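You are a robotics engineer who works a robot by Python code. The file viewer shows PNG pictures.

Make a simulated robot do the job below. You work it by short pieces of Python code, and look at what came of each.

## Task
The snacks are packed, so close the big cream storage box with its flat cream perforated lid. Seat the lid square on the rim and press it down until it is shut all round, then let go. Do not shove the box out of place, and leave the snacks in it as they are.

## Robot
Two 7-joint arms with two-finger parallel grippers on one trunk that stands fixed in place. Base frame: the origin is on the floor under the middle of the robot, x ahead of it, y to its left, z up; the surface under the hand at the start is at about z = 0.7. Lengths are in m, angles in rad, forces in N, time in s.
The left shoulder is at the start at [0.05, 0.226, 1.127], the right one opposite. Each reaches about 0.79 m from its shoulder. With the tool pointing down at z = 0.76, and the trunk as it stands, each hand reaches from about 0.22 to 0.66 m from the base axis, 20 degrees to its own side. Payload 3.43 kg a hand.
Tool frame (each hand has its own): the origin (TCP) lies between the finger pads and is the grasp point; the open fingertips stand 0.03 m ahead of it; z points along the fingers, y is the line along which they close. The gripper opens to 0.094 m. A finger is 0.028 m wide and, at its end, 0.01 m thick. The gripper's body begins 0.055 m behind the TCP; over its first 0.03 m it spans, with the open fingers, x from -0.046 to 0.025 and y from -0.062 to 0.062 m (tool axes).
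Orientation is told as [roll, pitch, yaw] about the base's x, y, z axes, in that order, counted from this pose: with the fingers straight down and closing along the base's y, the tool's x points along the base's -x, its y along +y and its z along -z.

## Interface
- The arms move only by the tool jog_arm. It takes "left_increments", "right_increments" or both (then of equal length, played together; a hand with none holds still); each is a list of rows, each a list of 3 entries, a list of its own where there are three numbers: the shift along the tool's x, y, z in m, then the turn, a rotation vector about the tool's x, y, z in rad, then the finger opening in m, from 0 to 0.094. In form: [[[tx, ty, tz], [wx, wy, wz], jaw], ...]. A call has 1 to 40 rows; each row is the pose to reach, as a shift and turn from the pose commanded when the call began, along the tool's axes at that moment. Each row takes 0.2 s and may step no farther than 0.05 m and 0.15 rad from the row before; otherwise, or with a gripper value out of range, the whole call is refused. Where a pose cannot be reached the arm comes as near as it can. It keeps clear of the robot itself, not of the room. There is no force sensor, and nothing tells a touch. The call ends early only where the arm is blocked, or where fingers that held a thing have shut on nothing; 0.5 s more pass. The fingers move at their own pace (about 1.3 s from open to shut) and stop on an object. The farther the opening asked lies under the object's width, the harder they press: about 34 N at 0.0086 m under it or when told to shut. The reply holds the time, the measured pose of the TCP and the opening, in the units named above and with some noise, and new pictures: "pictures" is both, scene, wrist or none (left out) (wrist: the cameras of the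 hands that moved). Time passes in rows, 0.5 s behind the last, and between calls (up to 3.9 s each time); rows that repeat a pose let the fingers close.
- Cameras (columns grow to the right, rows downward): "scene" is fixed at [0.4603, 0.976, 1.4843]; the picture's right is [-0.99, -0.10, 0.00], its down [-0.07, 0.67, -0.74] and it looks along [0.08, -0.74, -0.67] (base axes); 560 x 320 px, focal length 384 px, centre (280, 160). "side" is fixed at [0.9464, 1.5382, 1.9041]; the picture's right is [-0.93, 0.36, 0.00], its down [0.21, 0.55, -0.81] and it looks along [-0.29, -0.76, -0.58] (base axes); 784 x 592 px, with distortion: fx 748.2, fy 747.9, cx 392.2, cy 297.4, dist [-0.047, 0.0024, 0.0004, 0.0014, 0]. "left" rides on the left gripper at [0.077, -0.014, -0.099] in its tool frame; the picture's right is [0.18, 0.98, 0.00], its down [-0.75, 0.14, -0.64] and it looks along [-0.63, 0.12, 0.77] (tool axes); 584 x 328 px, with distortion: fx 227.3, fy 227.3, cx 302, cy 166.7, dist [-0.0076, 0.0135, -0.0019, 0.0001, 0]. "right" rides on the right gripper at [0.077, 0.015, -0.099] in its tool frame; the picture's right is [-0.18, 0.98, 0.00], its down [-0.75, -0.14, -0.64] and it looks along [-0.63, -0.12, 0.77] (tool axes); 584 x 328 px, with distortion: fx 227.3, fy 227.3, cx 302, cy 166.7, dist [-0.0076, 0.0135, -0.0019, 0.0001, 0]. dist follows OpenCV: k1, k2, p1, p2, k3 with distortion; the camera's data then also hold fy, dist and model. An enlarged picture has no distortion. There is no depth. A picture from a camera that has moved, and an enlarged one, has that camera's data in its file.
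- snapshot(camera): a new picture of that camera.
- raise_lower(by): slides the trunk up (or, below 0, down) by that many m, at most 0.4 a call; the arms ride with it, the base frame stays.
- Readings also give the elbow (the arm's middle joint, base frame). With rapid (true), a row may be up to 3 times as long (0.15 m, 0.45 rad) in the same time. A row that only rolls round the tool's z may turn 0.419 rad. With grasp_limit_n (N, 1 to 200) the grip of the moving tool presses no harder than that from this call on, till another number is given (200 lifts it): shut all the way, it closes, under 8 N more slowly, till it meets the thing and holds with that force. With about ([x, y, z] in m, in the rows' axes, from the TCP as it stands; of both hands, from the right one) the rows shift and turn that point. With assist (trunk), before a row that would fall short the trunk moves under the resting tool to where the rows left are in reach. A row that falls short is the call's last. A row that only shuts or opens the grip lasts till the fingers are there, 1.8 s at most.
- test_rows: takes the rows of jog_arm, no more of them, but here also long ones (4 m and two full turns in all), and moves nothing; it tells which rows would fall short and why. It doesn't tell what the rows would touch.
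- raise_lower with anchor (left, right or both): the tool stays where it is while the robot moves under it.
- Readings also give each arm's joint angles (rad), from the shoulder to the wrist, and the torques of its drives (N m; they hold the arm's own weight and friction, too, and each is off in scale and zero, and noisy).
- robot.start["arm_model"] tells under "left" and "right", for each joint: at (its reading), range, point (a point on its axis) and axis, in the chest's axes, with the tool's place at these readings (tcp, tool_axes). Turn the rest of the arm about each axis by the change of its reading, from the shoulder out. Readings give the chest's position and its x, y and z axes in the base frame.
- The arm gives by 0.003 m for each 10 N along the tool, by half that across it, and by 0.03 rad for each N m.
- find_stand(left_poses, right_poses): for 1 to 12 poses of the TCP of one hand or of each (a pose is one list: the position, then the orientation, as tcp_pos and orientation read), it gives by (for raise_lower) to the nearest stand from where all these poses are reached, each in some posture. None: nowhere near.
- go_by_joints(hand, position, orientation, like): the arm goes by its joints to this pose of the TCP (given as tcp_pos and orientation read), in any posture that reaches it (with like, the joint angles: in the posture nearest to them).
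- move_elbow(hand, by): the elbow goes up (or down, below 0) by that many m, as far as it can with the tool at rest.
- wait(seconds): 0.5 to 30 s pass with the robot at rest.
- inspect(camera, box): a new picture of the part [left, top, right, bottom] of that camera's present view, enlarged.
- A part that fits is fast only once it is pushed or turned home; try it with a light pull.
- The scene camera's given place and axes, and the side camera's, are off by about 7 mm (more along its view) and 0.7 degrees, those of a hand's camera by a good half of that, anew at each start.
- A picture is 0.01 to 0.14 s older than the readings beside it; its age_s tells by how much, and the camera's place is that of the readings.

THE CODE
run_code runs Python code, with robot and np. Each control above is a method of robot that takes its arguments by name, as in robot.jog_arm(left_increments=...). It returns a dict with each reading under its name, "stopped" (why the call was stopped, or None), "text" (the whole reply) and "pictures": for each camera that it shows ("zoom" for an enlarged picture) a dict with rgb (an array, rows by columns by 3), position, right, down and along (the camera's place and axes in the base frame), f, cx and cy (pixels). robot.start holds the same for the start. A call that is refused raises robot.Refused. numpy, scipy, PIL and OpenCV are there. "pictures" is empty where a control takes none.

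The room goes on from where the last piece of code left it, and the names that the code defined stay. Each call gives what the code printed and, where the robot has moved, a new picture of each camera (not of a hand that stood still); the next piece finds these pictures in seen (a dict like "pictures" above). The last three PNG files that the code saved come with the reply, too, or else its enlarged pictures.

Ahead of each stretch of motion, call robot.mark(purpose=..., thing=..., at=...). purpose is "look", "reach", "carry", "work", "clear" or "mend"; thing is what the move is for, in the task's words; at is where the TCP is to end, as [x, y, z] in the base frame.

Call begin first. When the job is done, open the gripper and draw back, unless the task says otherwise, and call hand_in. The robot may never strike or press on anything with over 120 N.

Request:
begin()

```text
The code runs in /workdir/runs/start0.
clock: 0.0
left_tcp_pos: [0.3295, 0.3375, 1.0837]
left_orientation: [0.0, 0.0, 0.002]
left_opening: 0.0939
left_joint angles: [-0.148, 1.979, 0.461, 2.087, 2.066, -1.613, 0.654]
left_joint torques: [8.22, 6.98, 2.81, -2.22, 0.08, -0.16, 0.02]
left_elbow: [0.0868, 0.5012, 1.2529]
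right_tcp_pos: [0.4078, 0.0412, 1.087]
right_orientation: [0.001, 0.0, 0.0]
right_opening: 0.0939
right_joint angles: [1.646, 0.049, -1.162, 1.466, 1.606, -1.988, 1.44]
right_joint torques: [11.78, 0.13, 5.31, 1.57, -0.03, 0.29, -0.27]
right_elbow: [0.3542, -0.2238, 1.1613]
trunk travel left (down, up): [-0.155, 0.112]
chest position: [-0.0004, 0.0002, 1.1265]
chest axes: [[1.0, 0.0, 0.0], [0.0, 1.0, 0.0], [0.0, 0.0, 1.0]]
at 0 s; pictures: scene, right, left, side
```

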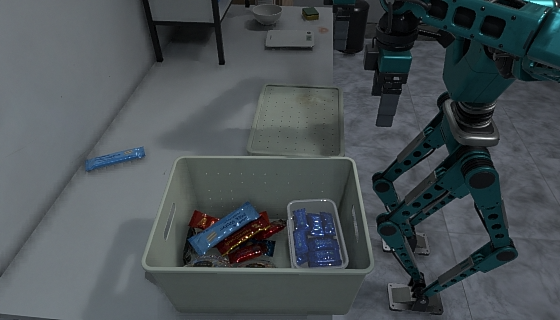

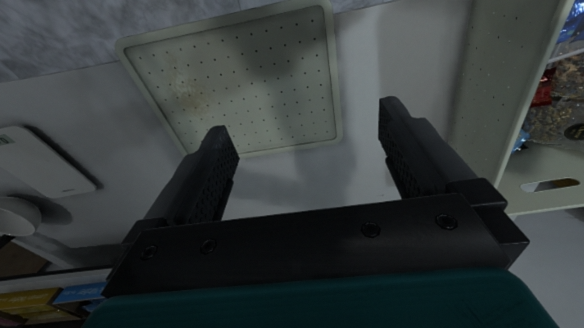

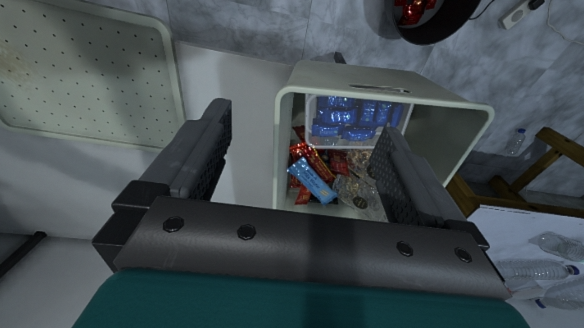

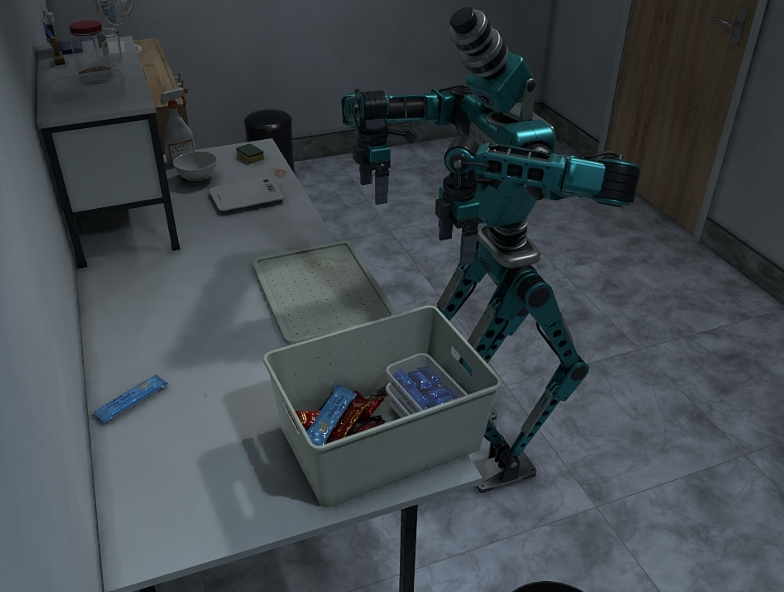

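```python
import json, cv2
from PIL import Image
print(robot.start.keys())
for k,v in robot.start['pictures'].items():
    print(k, {a:(b if a!='rgb' else b.shape) for a,b in v.items()})
print(robot.start['arm_model'])
r=robot.inspect(camera='side', box=[230,220,420,360])
print(r['text'])
z1=r['pictures']['zoom']; print({a:(b if a!='rgb' else b.shape) for a,b in z1.items()})
r=robot.inspect(camera='side', box=[240,285,520,520])
z2=r['pictures']['zoom']
r=robot.inspect(camera='scene', box=[225,70,365,170])
z3=r['pictures']['zoom']
```

```text
dict_keys(['stopped', 'text', 'clock', 'left_tcp_pos', 'left_orientation', 'left_opening', 'left_joint angles', 'left_joint torques', 'left_elbow', 'right_tcp_pos', 'right_orientation', 'right_opening', 'right_joint angles', 'right_joint torques', 'right_elbow', 'trunk travel left (down, up)', 'chest position', 'chest axes', 'pictures', 'arm_model'])
scene {'position': array([0.4603, 0.976 , 1.4843]), 'right': array([-0.9947, -0.1029,  0.    ]), 'down': array([-0.0692,  0.6691, -0.7399]), 'along': array([ 0.0761, -0.736 , -0.6727]), 'f': 383.5, 'cx': 280.0, 'cy': 160.0, 'age_s': 0.059, 'rgb': (320, 560, 3)}
right {'position': array([0.3306, 0.0561, 1.1869]), 'right': array([ 0.186 ,  0.9825, -0.0014]), 'down': array([ 0.7535, -0.1418,  0.6419]), 'along': array([ 0.6305, -0.1205, -0.7667]), 'f': 227.3, 'cx': 302.0, 'cy': 166.7, 'fy': 227.3, 'dist': array([-0.0076,  0.0135, -0.0019,  0.0001,  0.    ]), 'model': 'radial', 'age_s': 0.046, 'rgb': (328, 584, 3)}
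left {'position': array([0.2538, 0.3222, 1.1828]), 'right': array([-1.856e-01,  9.826e-01, -5.000e-04]), 'down': array([0.7531, 0.1426, 0.6423]), 'along': array([ 0.6312,  0.1189, -0.7665]), 'f': 227.3, 'cx': 302.0, 'cy': 166.7, 'fy': 227.3, 'dist': array([-0.0076,  0.0135, -0.0019,  0.0001,  0.    ]), 'model': 'radial', 'age_s': 0.035, 'rgb': (328, 584, 3)}
side {'position': array([0.9464, 1.5382, 1.9041]), 'right': array([-0.9346,  0.3556,  0.    ]), 'down': array([ 0.2078,  0.5462, -0.8114]), 'along': array([-0.2885, -0.7584, -0.5844]), 'f': 748.2, 'cx': 392.2, 'cy': 297.4, 'fy': 747.9, 'dist': array([-0.047 ,  0.0024,  0.0004,  0.0014,  0.    ]), 'model': 'radial', 'age_s': 0.08, 'rgb': (592, 784, 3)}
{'left': {'at': [-0.1487, 1.97903, 0.46077, 2.08759, 2.06595, -1.61216, 0.65432], 'range': [[-1.15192, 2.96706], [-0.40143, 2.56563], [-2.56563, 2.56563], [0.03491, 2.51327], [-2.86234, 2.86234], [-2.00713, 2.00713], [-3.00197, 3.00197]], 'point': [[0.05, 0.1612, 0.0], [0.05, 0.2256, 0.0], [0.0554, 0.3093, 0.0358], [0.0868, 0.5009, 0.1247], [0.1718, 0.458, 0.1381], [0.3305, 0.3367, 0.1464], [0.3305, 0.3367, 0.0914]], 'axis': [[0.0, -1.0, 0.0], [0.989, 0.0, -0.1482], [-0.0588, -0.9178, -0.3926], [0.3178, 0.3556, -0.8789], [-0.7937, 0.6069, -0.0414], [-0.6074, -0.7944, -0.0004], [-0.0004, -0.0002, 1.0]], 'slides': [False, False, False, False, False, False, False], 'tcp': [0.3306, 0.3367, -0.0436], 'tool_axes': [[-1.0, -0.0015, -0.0004], [-0.0015, 1.0, 0.0002], [0.0004, 0.0002, -1.0]]}, 'right': {'at': [1.64515, 0.04904, -1.16221, 1.46643, 1.60535, -1.9881, 1.44077], 'range': [[-1.15192, 2.96706], [-0.40143, 2.56563], [-2.56563, 2.56563], [0.03491, 2.51327], [-2.86234, 2.86234], [-2.00713, 2.00713], [-3.00197, 3.00197]], 'point': [[0.05, -0.1612, 0.0], [0.05, -0.2256, 0.0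], [0.1408, -0.2301, 0.0068], [0.3529, -0.2222, 0.0305], [0.3839, -0.1398, 0.0693], [0.4077, 0.0415, 0.1503], [0.4077, 0.0414, 0.0953]], 'axis': [[0.0, -1.0, 0.0], [0.0743, 0.0, -0.9972], [0.996, -0.049, 0.0742], [-0.0875, -0.3968, 0.9137], [0.119, 0.9065, 0.4051], [0.9915, -0.1304, 0.0005], [0.0005, -0.0003, -1.0]], 'slides': [False, False, False, False, False, False, False], 'tcp': [0.4078, 0.0414, -0.0397], 'tool_axes': [[-1.0, 0.0006, -0.0005], [0.0006, 1.0, -0.0003], [0.0005, -0.0003, -1.0]]}}
4.11 times; it has an f, cx and cy of its own
{'position': array([0.9464, 1.5382, 1.9041]), 'right': array([-0.9346,  0.3556,  0.    ]), 'down': array([ 0.2078,  0.5462, -0.8114]), 'along': array([-0.2885, -0.7584, -0.5844]), 'f': 3078.5, 'cx': 669.7, 'cy': 326.2, 'age_s': 0.08, 'rgb': (591, 784, 3)}
at 0 s; pictures: 002_zoom.png, 003_zoom.png, 004_zoom.png
```

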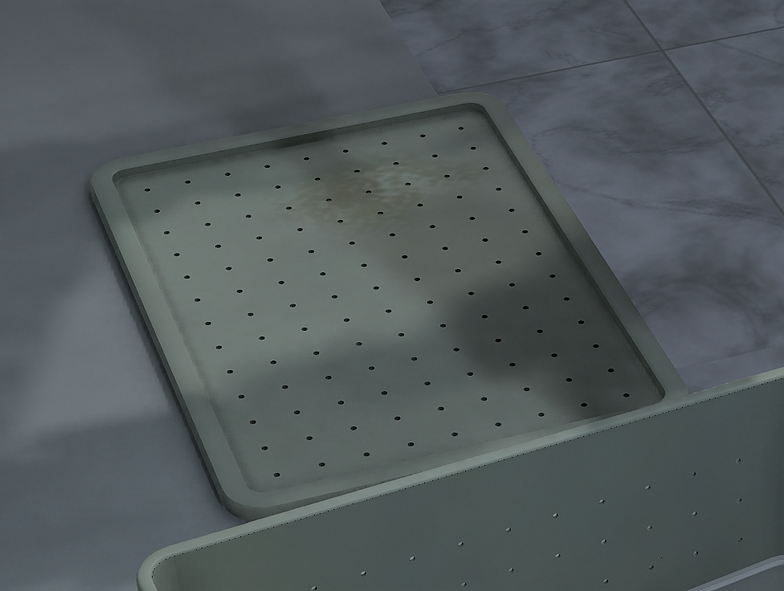

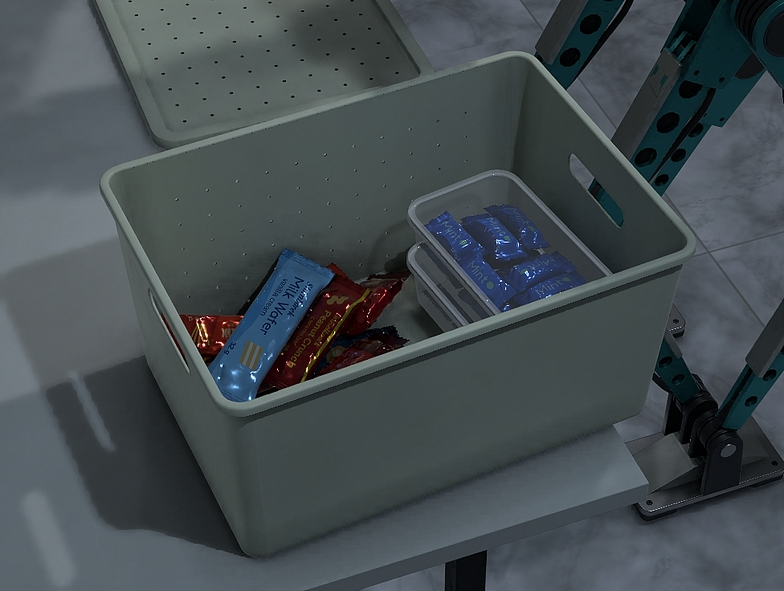

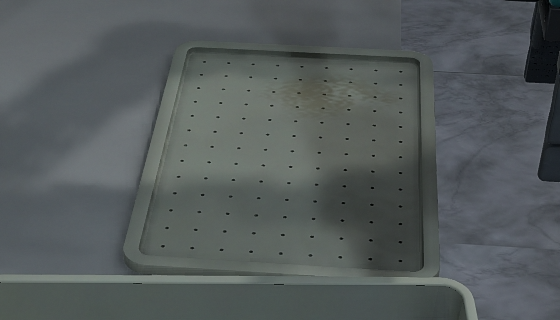

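```python
def save(name, rgb, s=1, gain=1.0):
    a=np.clip(rgb.astype(float)*gain,0,255).astype(np.uint8)
    if s!=1: a=cv2.resize(a,None,fx=s,fy=s,interpolation=cv2.INTER_CUBIC)
    Image.fromarray(a).save(name)
P0=robot.start['pictures']
z4=robot.inspect(camera='right', box=[90,0,370,170])['pictures']['zoom']
z5=robot.inspect(camera='left', box=[255,45,515,235])['pictures']['zoom']
z6=robot.inspect(camera='scene', box=[125,145,390,320])['pictures']['zoom']
for z in (z4,z5,z6): print({a:(b if a!='rgb' else b.shape) for a,b in z.items()})
save('a.png',z4['rgb'],2,1.5);save('b.png',z5['rgb'],2,1.3);save('c.png',z6['rgb'],2,1.5)
```

```text
{'position': array([0.3306, 0.0561, 1.1869]), 'right': array([ 0.186 ,  0.9825, -0.0014]), 'down': array([ 0.7535, -0.1418,  0.6419]), 'along': array([ 0.6305, -0.1205, -0.7667]), 'f': 438.7, 'cx': 430.1, 'cy': 320.1, 'age_s': 0.046, 'rgb': (327, 584, 3)}
{'position': array([0.2538, 0.3222, 1.1828]), 'right': array([-1.856e-01,  9.826e-01, -5.000e-04]), 'down': array([0.7531, 0.1426, 0.6423]), 'along': array([ 0.6312,  0.1189, -0.7665]), 'f': 391.6, 'cx': 149.8, 'cy': 209.2, 'age_s': 0.035, 'rgb': (327, 584, 3)}
{'position': array([0.4603, 0.976 , 1.4843]), 'right': array([-0.9947, -0.1029,  0.    ]), 'down': array([-0.0692,  0.6691, -0.7399]), 'along': array([ 0.0761, -0.736 , -0.6727]), 'f': 701.3, 'cx': 321.1, 'cy': 27.4, 'age_s': 0.059, 'rgb': (320, 560, 3)}
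at 0 s; pictures: a.png, b.png, c.png
```

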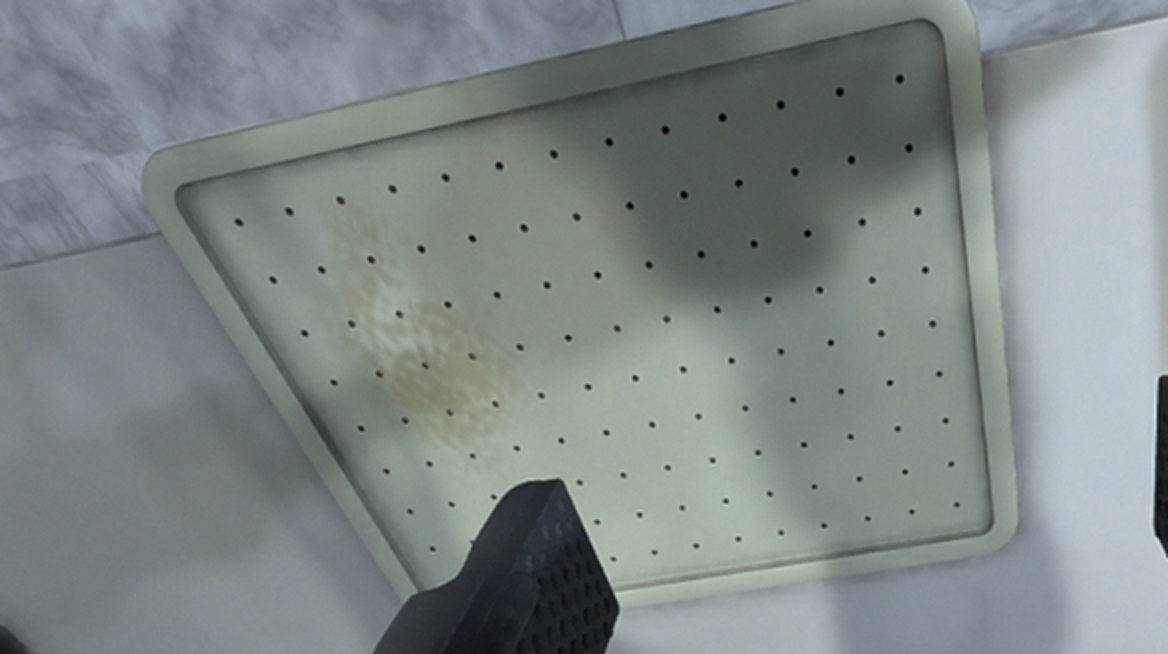

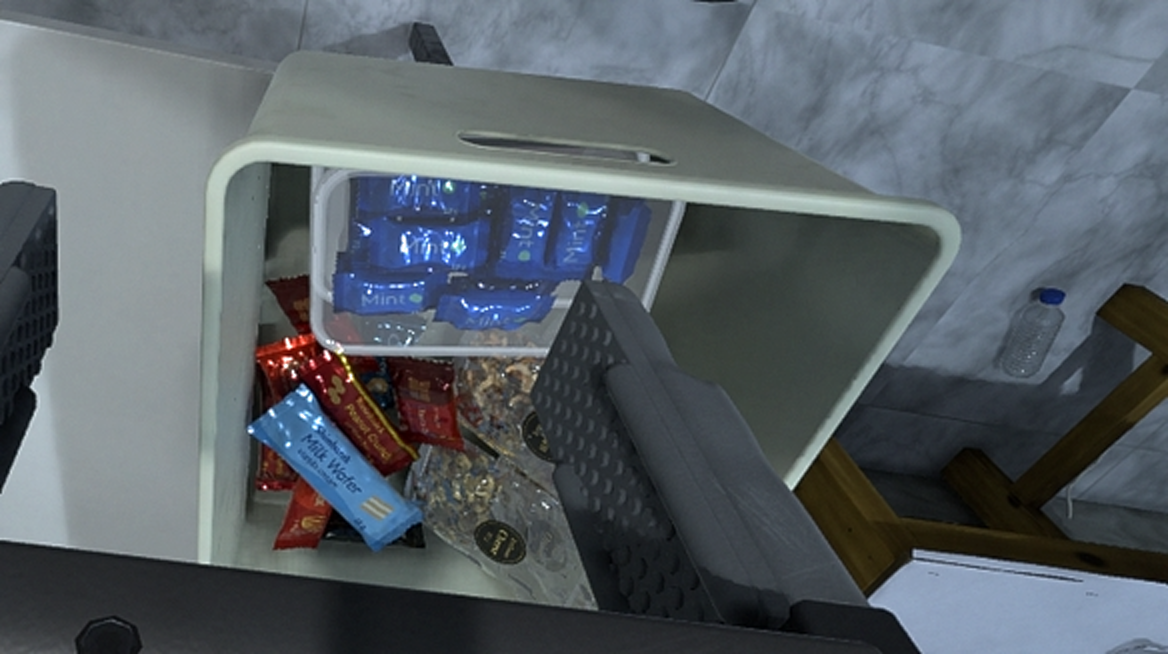

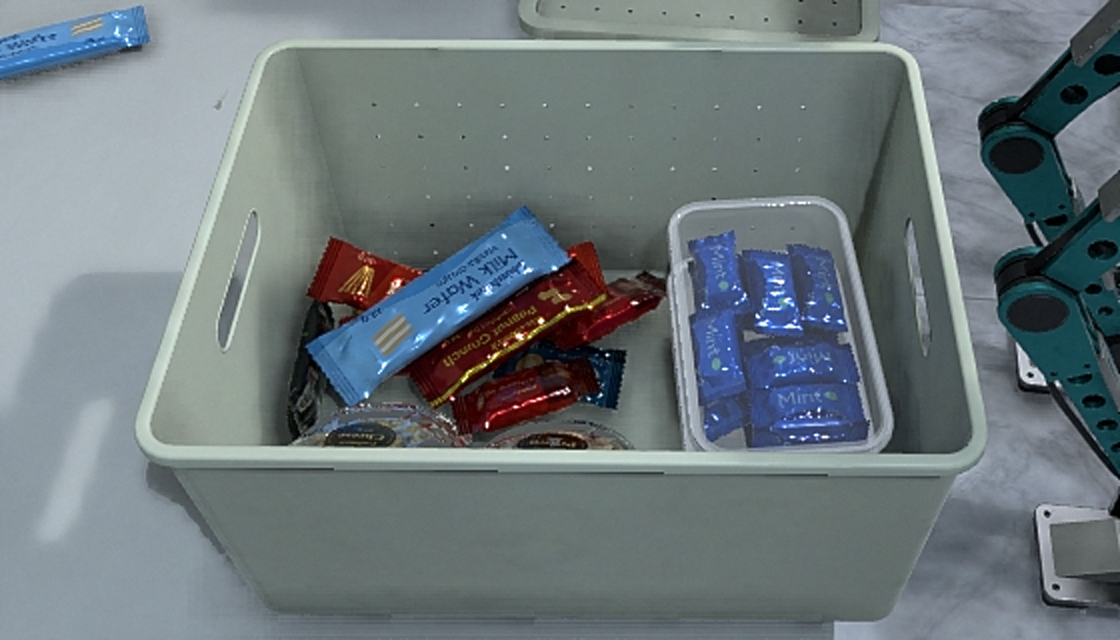

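```python
from scipy.optimize import least_squares
from scipy.spatial.transform import Rotation as Rot
from scipy import ndimage as ndi
def camR(c):
    R=np.array([c['right'],c['down'],c['along']],float); u,s,vt=np.linalg.svd(R); return u@vt
def proj(c,P,d=None):
    P=np.atleast_2d(P); R=camR(c); p=np.array(c['position'],float)
    if d is not None:
        R=Rot.from_rotvec(d[3:]).as_matrix()@R; p=p+camR(c).T@d[:3]
    q=(P-p)@R.T; x=q[:,0]/q[:,2]; y=q[:,1]/q[:,2]
    if 'dist' in c:
        k1,k2,p1,p2,k3=c['dist']; r2=x*x+y*y; k=1+k1*r2+k2*r2*r2
        x,y=x*k+2*p1*x*y+p2*(r2+2*x*x), y*k+p1*(r2+2*y*y)+2*p2*x*y
    return np.stack([c['cx']+c['f']*x,c['cy']+c.get('fy',c['f'])*y],1)
def ray(c,uv,d=None):
    uv=np.array(uv,float).reshape(-1,1,2)
    K=np.array([[c['f'],0,c['cx']],[0,c.get('fy',c['f']),c['cy']],[0,0,1]])
    n=cv2.undistortPoints(uv,K,np.array(c.get('dist',np.zeros(5)),float)).reshape(-1,2)
    R=camR(c); p=np.array(c['position'],float)
    if d is not None:
        p=p+R.T@d[:3]; R=Rot.from_rotvec(d[3:]).as_matrix()@R
    v=np.c_[n,np.ones(len(n))]@R
    return p, v/np.linalg.norm(v,axis=1,keepdims=True)
def onz(c,uv,z,d=None):
    p,v=ray(c,uv,d); return p+v*((z-p[2])/v[:,2:3])
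def tri(obs):
    A=np.zeros((3,3));b=np.zeros(3);L=[]
    for o in obs:
        p,v=ray(*o); v=v[0]; M=np.eye(3)-np.outer(v,v); A+=M;b+=M@p;L.append((M,p))
    X=np.linalg.solve(A,b); return X,[np.linalg.norm(M@(X-p)) for M,p in L]
np.set_printoptions(precision=4,suppress=True,linewidth=150)
# corner holes
for name,obs in {'near,-y':[(z1,(461,128)),(z3,(401,72)),(z4,(239/2,222/2))],
 'near,+y':[(z1,(626,395)),(z3,(400,261)),(z4,(899/2,78/2))],
 'far,+y':[(z1,(277,475)),(z3,(162,247)),(z4,(957/2,505/2))],
 'far,-y':[(z1,(147,190)),(z3,(204,62))]}.items():
    print(name,tri(obs))
# box corners
for name,obs in {'near,-y':[(z2,(527,54)),(z6,(908/2,48/2)),(z5,(225/2,158/2))],
 'near,+y':[(z2,(692,247)),(z6,(976/2,458/2)),(z5,(948/2,213/2))],
 'far,+y':[(z2,(232,410)),(z6,(146/2,449/2))],
 'far,-y':[(z2,(106,176)),(z6,(270/2,46/2))]}.items():
    print(name,tri(obs))
z7=robot.inspect(camera='left', box=[0,0,280,160])['pictures']['zoom']
z8=robot.inspect(camera='side', box=[250,290,330,360])['pictures']['zoom']
z9=robot.inspect(camera='scene', box=[290,130,360,170])['pictures']['zoom']
save('a.png',z7['rgb'],2,1.5);save('b.png',z8['rgb'],1.5,1.8);save('c.png',z9['rgb'],2,1.8)
```

```text
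near,-y (array([ 0.3977, -0.2954,  0.6961]), [np.float64(0.016767585304077775), np.float64(0.010156589138587377), np.float64(0.007611389226196379)])
near,+y (array([0.3983, 0.058 , 0.705 ]), [np.float64(0.01537865039124415), np.float64(0.010290803284349262), np.float64(0.0054428995059576865)])
far,+y (array([0.6321, 0.0578, 0.703 ]), [np.float64(0.014140438090097665), np.float64(0.010461971249980636), np.float64(0.004384590005789808)])
far,-y (array([ 0.6331, -0.3605,  0.658 ]), [np.float64(0.008877331697663316), np.float64(0.008877331697663114)])
near,-y (array([0.3696, 0.3125, 0.9024]), [np.float64(0.010237418156890258), np.float64(0.0073852441087118095), np.float64(0.0037043490135627616)])
near,+y (array([0.3448, 0.5919, 0.8973]), [np.float64(0.013504867359789978), np.float64(0.00784548138558586), np.float64(0.006400782356783177)])
far,+y (array([0.7404, 0.6231, 0.8914]), [np.float64(0.007927534585451576), np.float64(0.007927534585451671)])
far,-y (array([0.7676, 0.33  , 0.888 ]), [np.float64(0.006696928595592292), np.float64(0.006696928595592169)])
at 0 s; pictures: a.png, b.png, c.png
```

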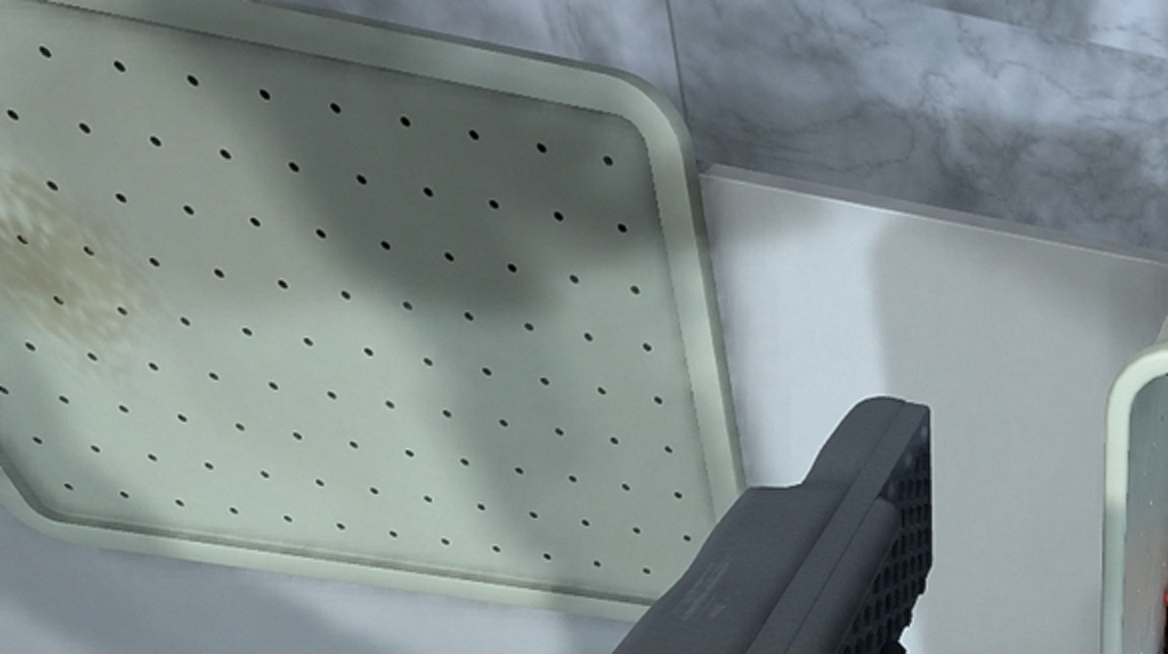

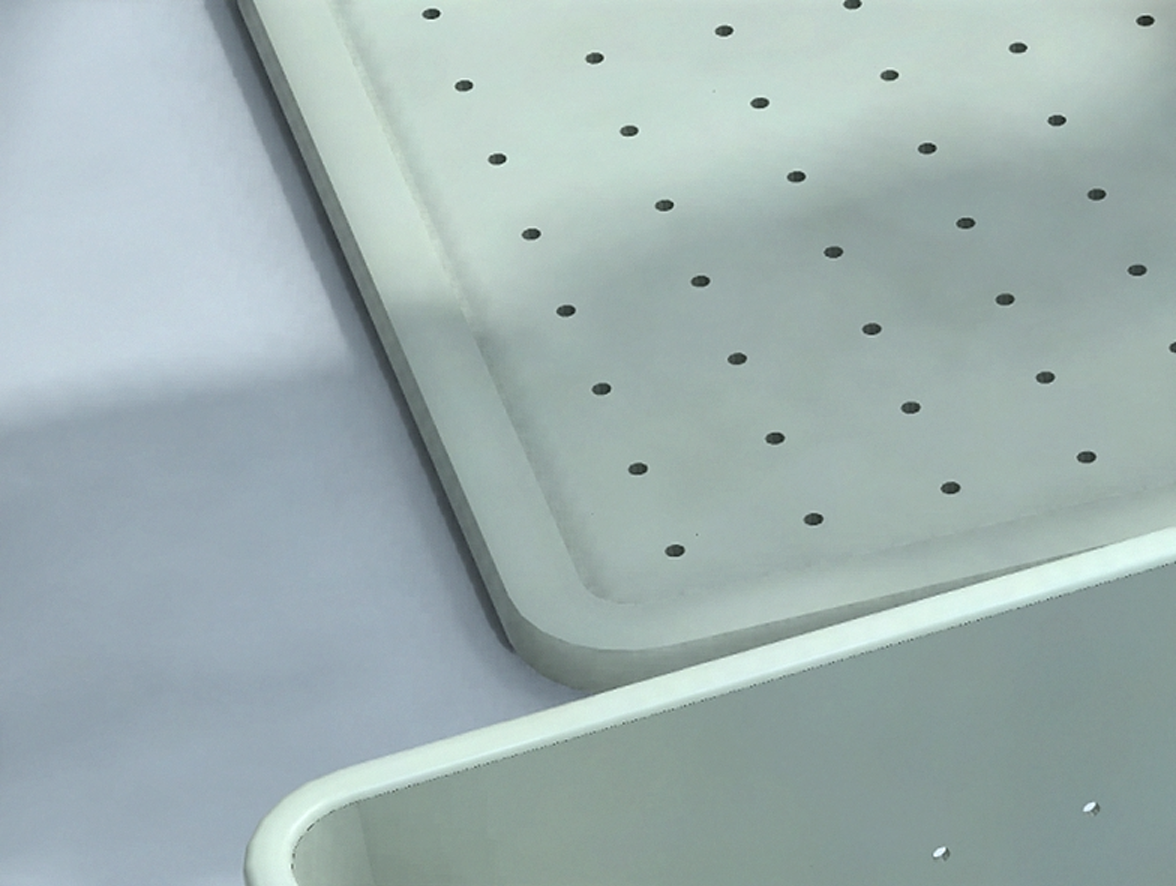

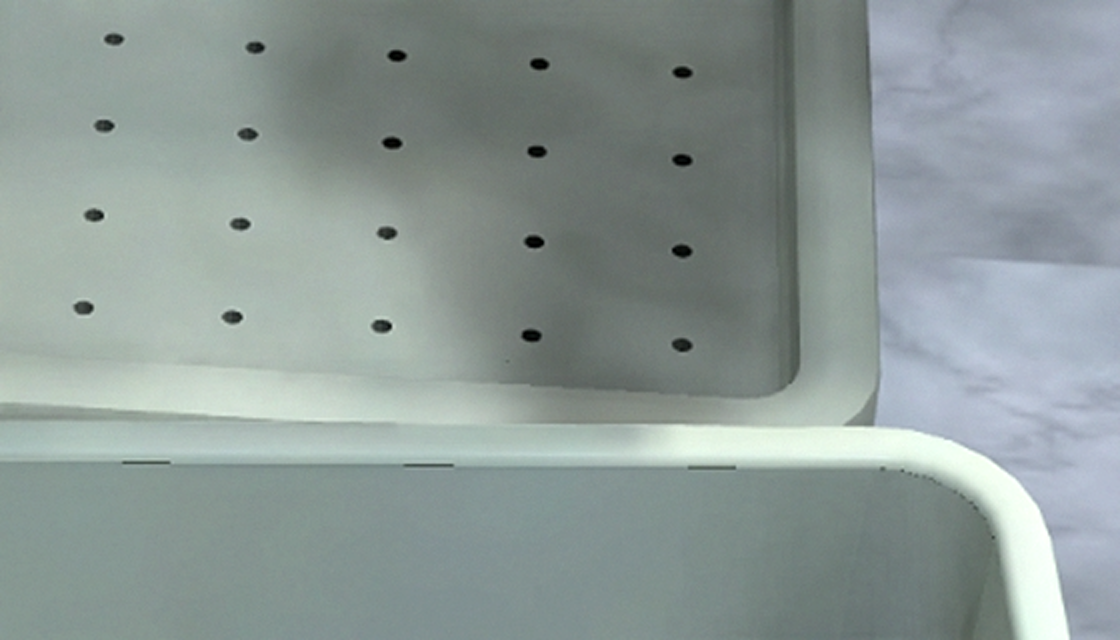

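```python
def blobs(rgb,s=1.5,thr=0.10):
    g=np.log(rgb.astype(float).mean(2)+8)
    d=ndi.gaussian_filter(g,s*2.5)-ndi.gaussian_filter(g,s*0.6)
    mx=(ndi.maximum_filter(d,size=int(4*s)+1)==d)&(d>thr)
    out=[];h=int(np.ceil(1.6*s))
    for y,x in zip(*np.nonzero(mx)):
        if y<h or x<h or y>=g.shape[0]-h or x>=g.shape[1]-h: continue
        w=np.clip(d[y-h:y+h+1,x-h:x+h+1]-0.3*d[y,x],0,None); yy,xx=np.mgrid[y-h:y+h+1,x-h:x+h+1]
        out.append(((w*xx).sum()/w.sum(),(w*yy).sum()/w.sum()))
    return np.array(out)
IJ=np.array([(i,j) for i in range(-4,5) for j in range(-6,7)],float)
def match(z,ij,uv,s=1.5,thr=0.1,tol=3):
    H,_=cv2.findHomography(np.array(ij,float),np.array(uv,float)); B=blobs(z['rgb'],s,thr)
    for t in (tol,tol,1.0):
        p=cv2.perspectiveTransform(IJ[None],H)[0]
        D=np.linalg.norm(p[:,None]-B[None],axis=2); k=D.argmin(1); ok=D.min(1)<t
        H,_=cv2.findHomography(IJ[ok],B[k[ok]],cv2.RANSAC,1.0)
    print(ok.sum(),np.sqrt((D.min(1)[ok]**2).mean()))
    return IJ[ok],B[k[ok]]+0.5
M={}
M['side']=(z1,)+match(z1,[(-4,-6),(-4,6),(4,6),(4,-6)],[(461,128),(626,395),(277,475),(147,190)],2)
M['scene']=(z3,)+match(z3,[(-4,-6),(-4,6),(4,6),(4,-6)],[(401,72),(400,261),(162,247),(204,62)],1.3)
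M['right']=(z4,)+match(z4,[(-4,-6),(-4,6),(4,6),(3,-6)],np.array([(239,222),(899,78),(957,505),(433,549)])/2,1.2)
M['left']=(z7,)+match(z7,[(-4,6),(-4,-2),(4,5),(4,-6)],np.array([(608,160),(45,51),(647,571),(68,487)])/2,1.3)
Z={}
for nm,cam,box in [('s1','side',[250,325,350,400]),('s2','side',[380,290,480,365]),('s3','side',[420,345,520,420]),('s4','side',[275,400,375,475]),
                   ('c1','scene',[150,145,260,208]),('c2','scene',[275,145,385,208]),('c3','scene',[280,230,390,293]),('c4','scene',[130,230,240,293]),
                   ('l1','left',[265,70,385,138]),('l2','left',[400,85,520,153]),('l3','left',[220,130,370,214]),('r1','right',[440,150,584,231]),('r2','right',[400,0,584,104]),('r3','right',[400,80,584,184])]:
    Z[nm]=robot.inspect(camera=cam,box=box)['pictures']['zoom']; Z[nm]['cam']=cam
save('a.png',np.vstack([np.hstack([Z['s1']['rgb'],Z['s2']['rgb']]),np.hstack([Z['s4']['rgb'],Z['s3']['rgb']])]),1,1.7)
save('b.png',np.vstack([np.hstack([Z['c1']['rgb'],Z['c2']['rgb']]),np.hstack([Z['c4']['rgb'],Z['c3']['rgb']])]),1.3,1.6)
save('c.png',np.vstack([np.hstack([Z['l1']['rgb'],Z['l2']['rgb']]),np.hstack([Z['l3']['rgb'],Z['r1']['rgb']]),np.hstack([Z['r2']['rgb'],Z['r3']['rgb']])]),1.2,1.3)
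```

```text
117 0.15139187023508574
117 0.10622675755920712
109 0.10472857132046967
100 0.11195385474916958
at 0 s; pictures: a.png, b.png, c.png
```

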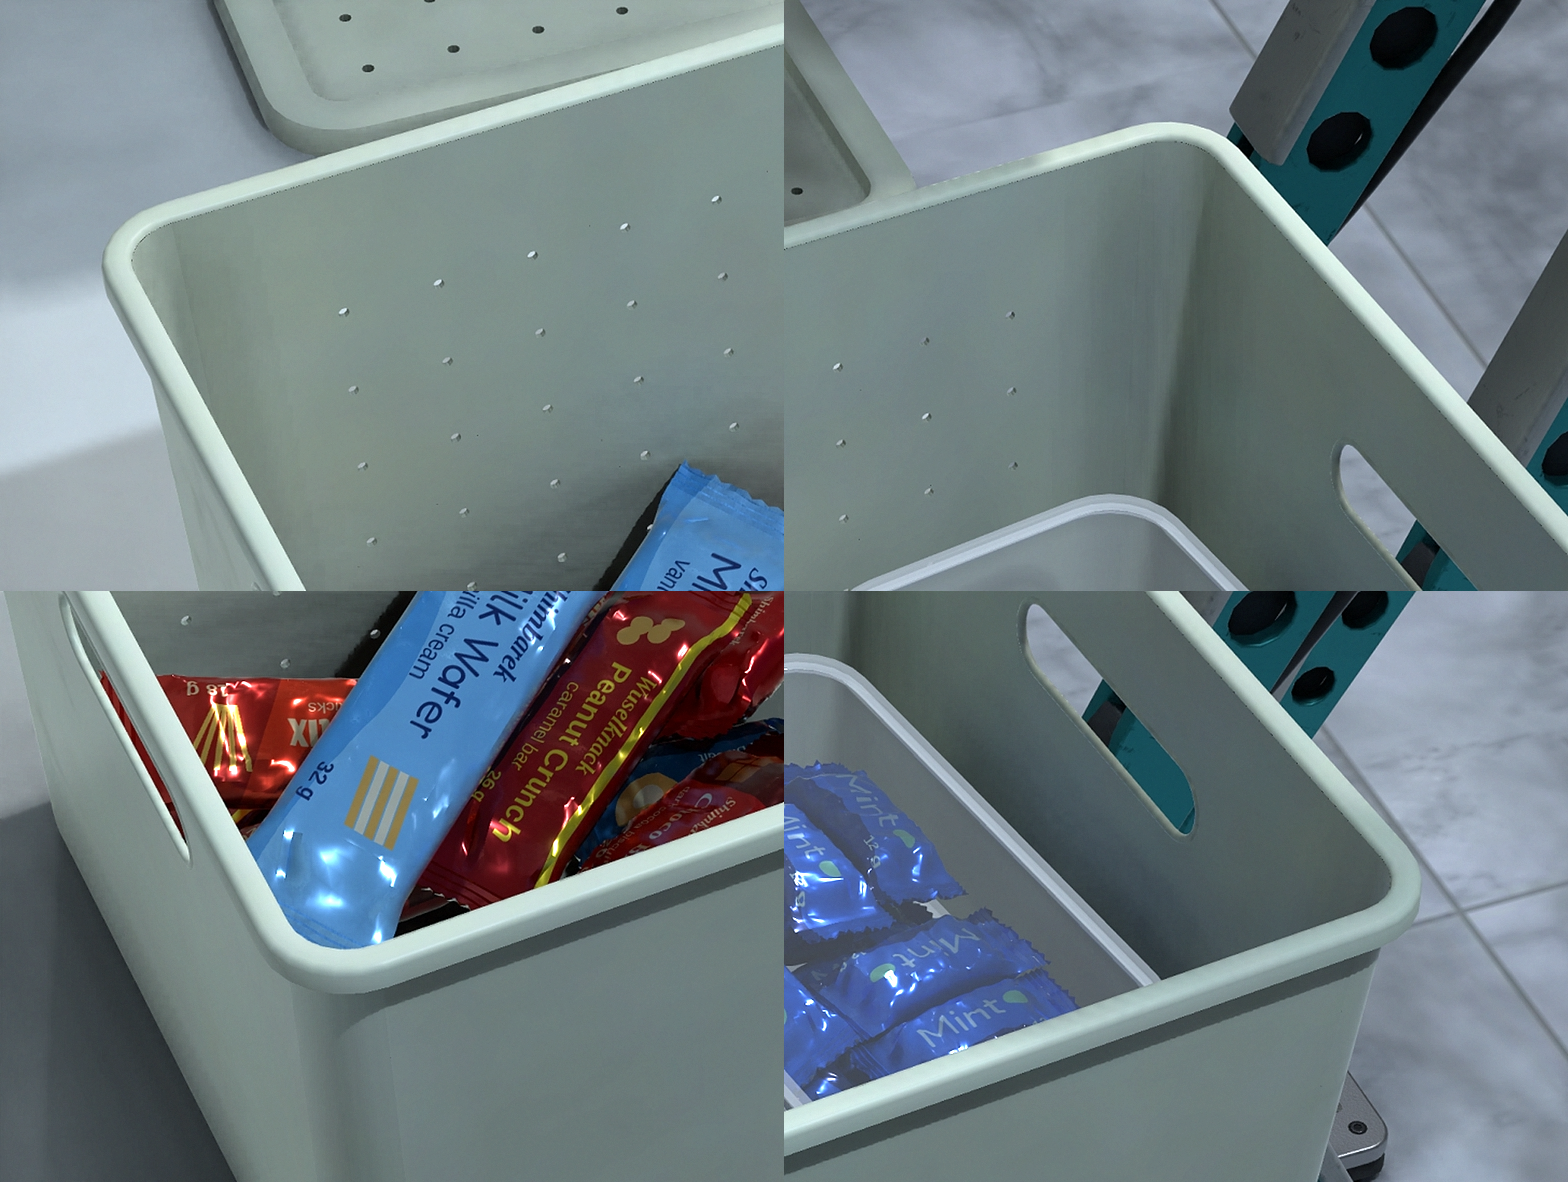

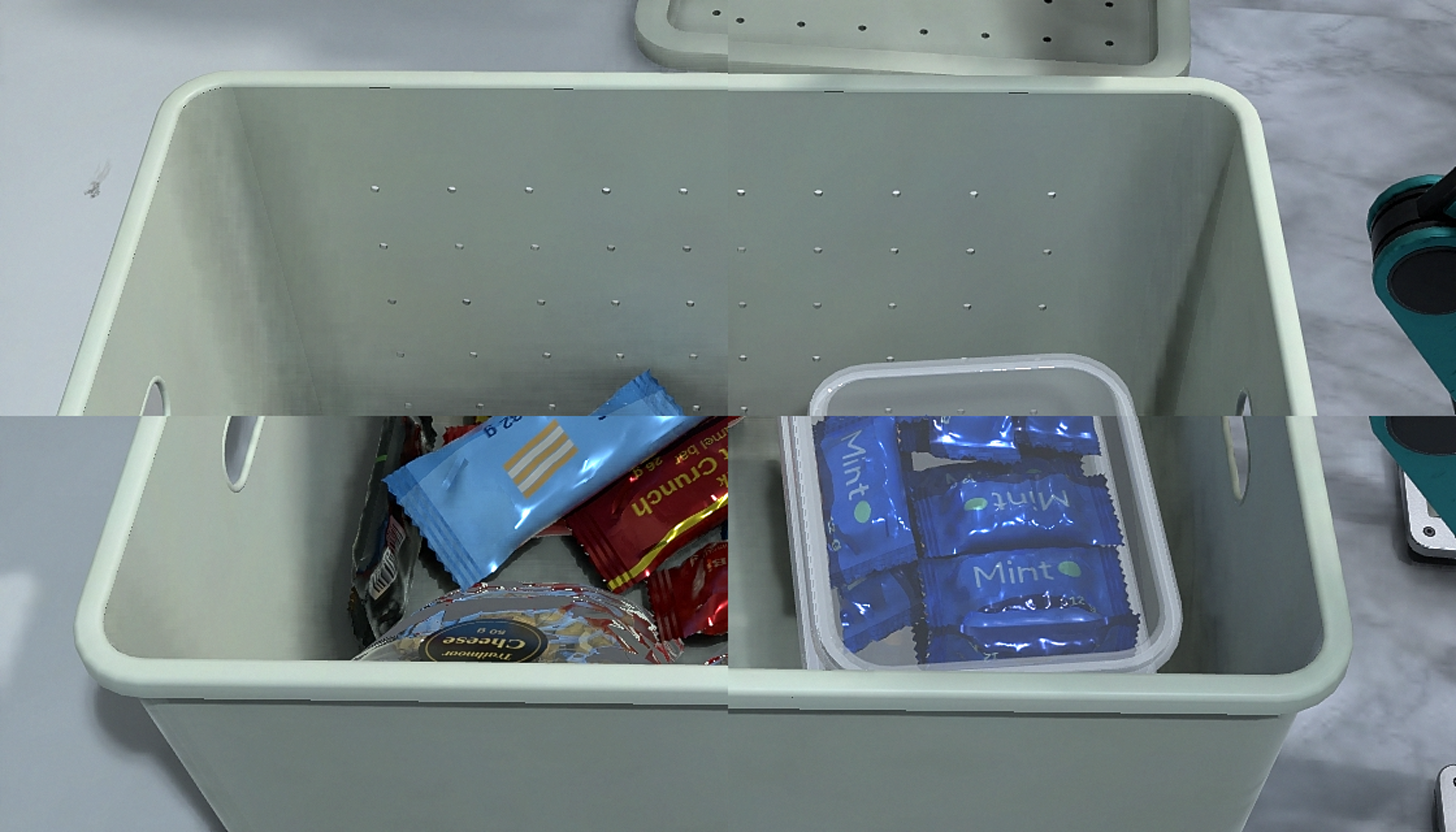

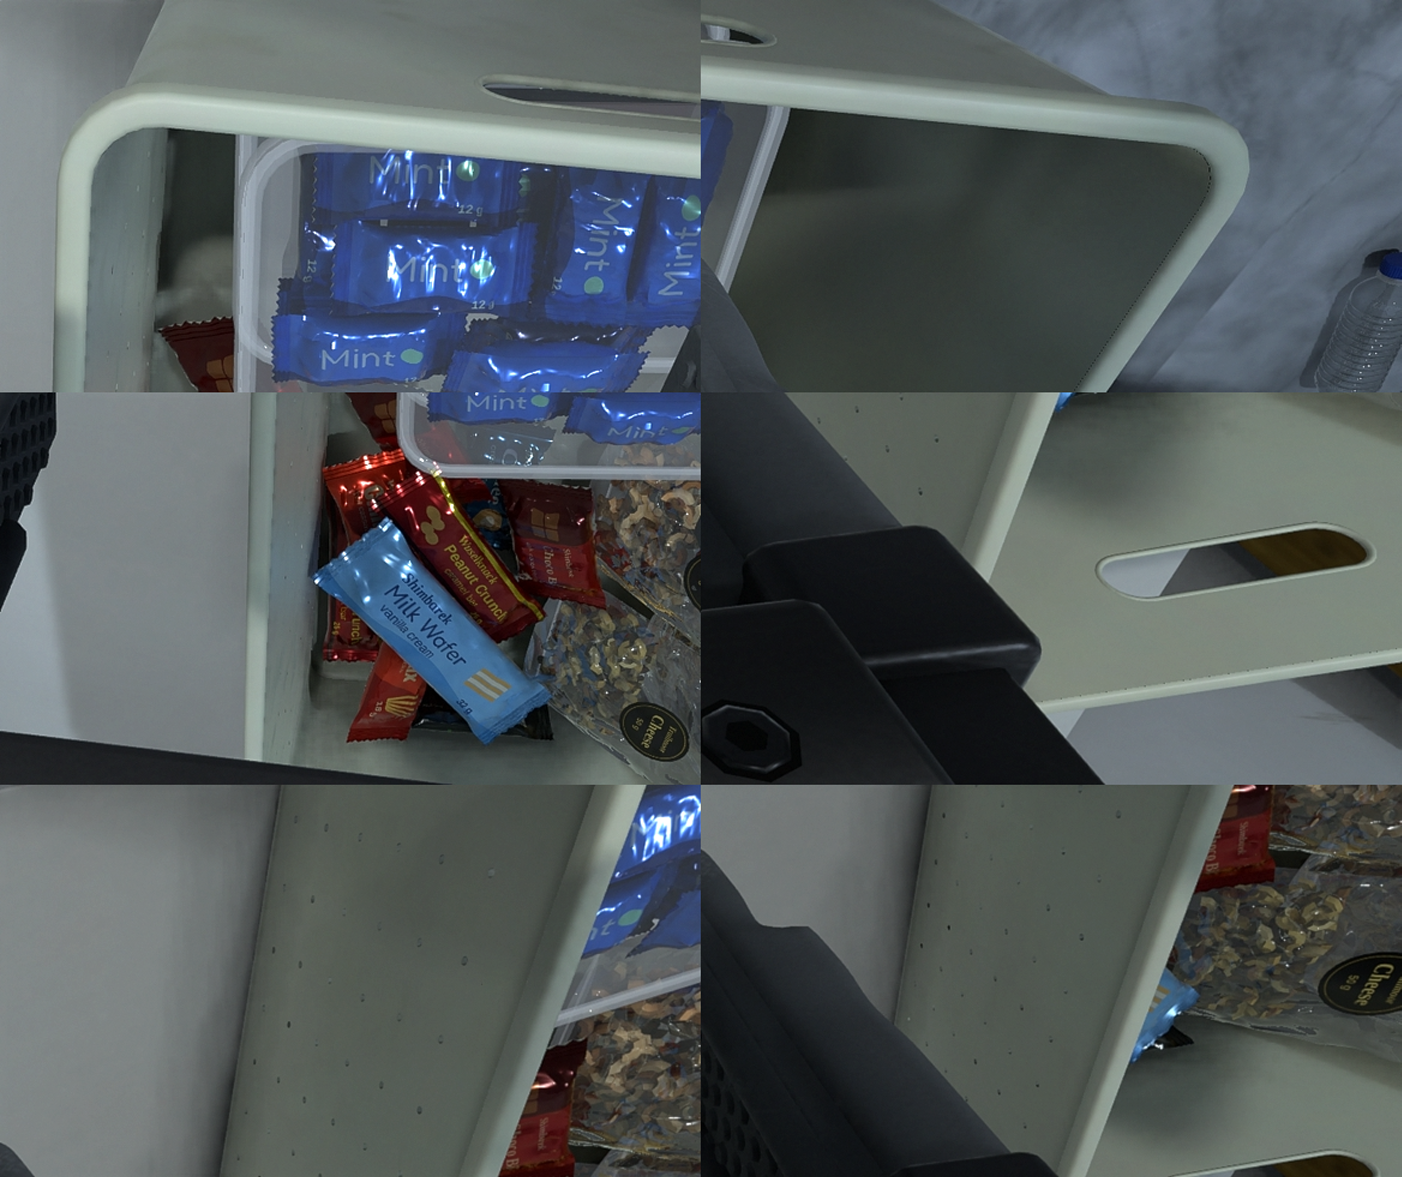

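```python
# rim silhouettes: (zoom, side, p0, p1, sign) sign=+1 outer, -1 inner
E=[('s1','-y',(200,191),(300,161),1),('s1','-y',(640,64),(760,29),1),('s2','-y',(1040-784,156),(1130-784,129),1),
('s2','-x',(1350-784,266),(1460-784,391),1),('s3','-x',(1330-784,748-591),(1390-784,816-591),1),
('s4','+y',(420,928-591),(760,815-591),-1),('s3','+y',(820-784,1088-591),(1340-784,921-591),-1),
('s1','+x',(150,308),(290,566),-1),('s4','+x',(120,607-591),(270,885-591),-1)]
def b_(u,v,i,j): return (u/1.3-560*i,v/1.3-320*j)
E+=[('c1','-y',b_(250,71,0,0),b_(630,72,0,0),1),('c2','-y',b_(760,74,1,0),b_(1170,77,1,0),1),('c1','+x',b_(148,140,0,0),b_(62,400,0,0),1),('c4','+x',b_(133,430,0,1),b_(82,590,0,1),1),
('c2','-x',b_(1266,150,1,0),b_(1312,400,1,0),1),('c3','-x',b_(1317,430,1,1),b_(1347,590,1,1),1),('c4','+y',b_(170,659,0,1),b_(340,661,0,1),-1),('c3','+y',b_(1165,672,1,1),b_(1260,673,1,1),-1)]
def c_(u,v,i,j): return (u/1.2-584*i,v/1.2-327*j)
E+=[('l1','-x',c_(180,129,0,0),c_(690,177,0,0),-1),('l2','-x',c_(800,109,1,0),c_(1150,142,1,0),-1),('l2','+y',c_(1225,215,1,0),c_(1115,380,1,0),1),
('l1','-y',c_(57,200,0,0),c_(54,380,0,0),1),('l3','-y',c_(250,410,0,1),c_(246,740,0,1),1),
('r1','+x',c_(1090,707,1,1),c_(1390,665,1,1),1),('r2','-y',c_(640,800,0,2),c_(507,1160,0,2),-1),('r3','-y',c_(1225,800,1,2),c_(1093,1160,1,2),-1)]
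def edgepts(rgb,p0,p1,n=20,w=3.5):
    p0=np.array(p0,float);p1=np.array(p1,float);t=(p1-p0)/np.linalg.norm(p1-p0);nn=np.array([-t[1],t[0]])
    s=np.arange(-w-1,w+1.01,0.25);out=[]
    for a in np.linspace(0,1,n):
        p=p0+a*(p1-p0)
        Q=p[None,None]+s[:,None,None]*nn+np.arange(-3,4)[None,:,None]*t-0.5
        pr=np.stack([ndi.map_coordinates(rgb[...,k].astype(float),[Q[...,1],Q[...,0]],order=1,mode='nearest').mean(1) for k in range(3)],1)
        g=np.linalg.norm(ndi.gaussian_filter1d(pr,2.5,axis=0,order=1),axis=1)[4:-4]
        out.append(s[4+g.argmax()])
    out=np.array(out);a=np.linspace(0,1,n)
    f=least_squares(lambda x:x[0]+x[1]*a-out,[np.median(out),0],loss='cauchy',f_scale=0.4).x
    return np.array([p0+f[0]*nn,p1+(f[0]+f[1])*nn]),f,np.median(abs(f[0]+f[1]*a-out))
EE=[]
for nm,sd,p0,p1,sg in E:
    q,f,m=edgepts(Z[nm]['rgb'],p0,p1); EE.append((Z[nm],sd,q,sg)); print(nm,sd,f.round(2),round(m,2))
cams=['side','scene','right','left']
def Rz(a): return Rot.from_euler('z',a).as_matrix()
SD={'+x':(1,0),'-x':(-1,0),'+y':(0,1),'-y':(0,-1)}
def linedist(z,d,q,C,R,hx,hy,sd):
    n=R@np.array([*SD[sd],0.]); h=hx if 'x' in sd else hy; A=C+n*h; t=np.cross(R[:,2],n)
    p,v=ray(z,q,d); m=np.cross(v,t); m/=np.linalg.norm(m,axis=1,keepdims=True); m*=np.sign(m@n)[:,None]
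    return m@(p-A)
def res(x,pr=False):
    D={c:x[6*i:6*i+6] for i,c in enumerate(cams)}; l=x[24:30]; b=x[30:37]; r=[]
    for c in cams:
        k=1 if c in('side','scene') else 0.55
        r.append(D[c]/(k*np.array([.004,.004,.007,.007,.007,.007])))
        z,ij,uv=M[c]; P=l[:3]+np.c_[ij*l[4:6],np.zeros(len(ij))]@Rz(l[3]).T
        e=(proj(z,P,D[c])-uv).ravel(); r.append(e/0.4)
        if pr: print(c,D[c],e.std())
    for z,sd,q,sg in EE:
        e=linedist(z,D[z['cam']],q,b[:3],Rz(b[3]),b[4],b[5],sd)-sg*b[6]; r.append(e/0.0004)
        if pr: print(z['cam'],sd,(e*1000).round(2))
    return np.concatenate(r)
x0=np.r_[np.zeros(24),0.515,-0.12,0.705,0,0.029,0.029,0.555,0.465,0.895,0.08,0.205,0.145,0.0035]
s=least_squares(res,x0,x_scale=0.01);res(s.x,True);X=s.x
print(X[24:30],X[30:]); print(np.sqrt(np.diag(np.linalg.inv(s.jac.T@s.jac)))[24:])
D={c:X[6*i:6*i+6] for i,c in enumerate(cams)}
```

```text
s1 -y [1.22 1.08] 0.11
s1 -y [0.04 0.11] 0.12
s2 -y [-2.6   0.77] 0.08
s2 -x [ 3.54 -0.12] 0.03
s3 -x [-2.82 -0.36] 0.56
s4 +y [ 0.71 -4.68] 0.03
s3 +y [  9.02 -11.25] 0.44
s1 +x [-2.81  0.35] 0.05
s4 +x [ 1.76 -0.29] 0.06
c1 -y [-0.12  0.56] 0.12
c2 -y [-0.33  0.35] 0.2
c1 +x [0.42 0.12] 0.03
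c4 +x [-3.14  1.48] 0.07
c2 -x [-0.45 -1.34] 0.05
c3 -x [ 1.63 -0.46] 0.08
c4 +y [ 0.07 -0.18] 0.11
c3 +y [0.99 0.56] 0.12
l1 -x [-0.16  0.82] 0.11
l2 -x [-0.44  0.48] 0.06
l2 +y [-3.97  4.03] 0.09
l1 -y [-1.46  2.93] 0.31
l3 -y [0.06 0.47] 0.31
r1 +x [ 0.61 -1.6 ] 0.06
r2 -y [-0.54  2.73] 0.14
r3 -y [-2.66  3.65] 0.06
side [-0.0028 -0.0023 -0.002   0.0049 -0.0114  0.0037] 0.11869738225938582
scene [ 0.0032  0.0004  0.0023 -0.0042  0.005  -0.0039] 0.0885670237490396
right [ 0.0012  0.0003  0.001  -0.0042 -0.0031  0.0037] 0.08100384909692263
left [-0.0003 -0.0006 -0.0001 -0.0017  0.0018 -0.0008] 0.08639570885736594
side -y [ 0.06 -0.04]
side -y [-0.07 -0.13]
side -y [-0.36 -0.4 ]
side -x [-0.6  -1.06]
side -x [1.7  1.54]
side +y [-0.27 -0.05]
side +y [-0.25  0.46]
side +x [-0.13  0.06]
side +x [0.16 0.35]
scene -y [-0.03  0.14]
scene -y [ 0.25 -0.12]
scene +x [0.02 0.16]
scene +x [-0.32 -0.23]
scene -x [-0.04 -0.19]
scene -x [-0.29 -0.36]
scene +y [-0.17 -0.17]
scene +y [0.1  0.28]
left -x [ 0.02 -0.09]
left -x [-0.17 -0.24]
left +y [-0.01  0.08]
left -y [-0.26  0.43]
left -y [ 0.48 -0.21]
right +x [-0.23  0.07]
right -y [0.08 0.01]
right -y [ 0.01 -0.05]
[ 0.5097 -0.1068  0.7062  0.0011  0.029   0.0285] [0.5509 0.4735 0.9008 0.0884 0.2009 0.1452 0.0037]
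[0.0021 0.0021 0.0025 0.0018 0.0001 0.0001 0.0018 0.0016 0.0022 0.002  0.0007 0.0005 0.0002]
at 0 s; pictures: none, as the robot has not moved
```

```python
for nm,cam,box in [('L1','side',[245,240,325,300]),('L2','side',[310,232,390,292]),('L3','scene',[240,130,310,170]),('L4','scene',[290,75,360,115]),('L5','scene',[245,75,315,115]),
                   ('L6','left',[110,0,230,67]),('L7','left',[0,95,120,162]),('L8','right',[95,20,215,87]),('L9','right',[250,100,370,167])]:
    Z[nm]=robot.inspect(camera=cam,box=box)['pictures']['zoom']; Z[nm]['cam']=cam
z8['cam']='side';z9['cam']='scene';Z['z8']=z8;Z['z9']=z9
save('a.png',np.hstack([Z['L1']['rgb'],Z['L2']['rgb']]),1,2)
save('b.png',np.vstack([np.hstack([Z['L5']['rgb'],Z['L4']['rgb']]),np.hstack([Z['L3']['rgb'],z9['rgb']])]),1.3,2)
save('c.png',np.vstack([np.hstack([Z['L6']['rgb'],Z['L7']['rgb']]),np.hstack([Z['L8']['rgb'],Z['L9']['rgb']])]),1.2,1.5)
```

```text
at 0 s; pictures: a.png, b.png, c.png
```

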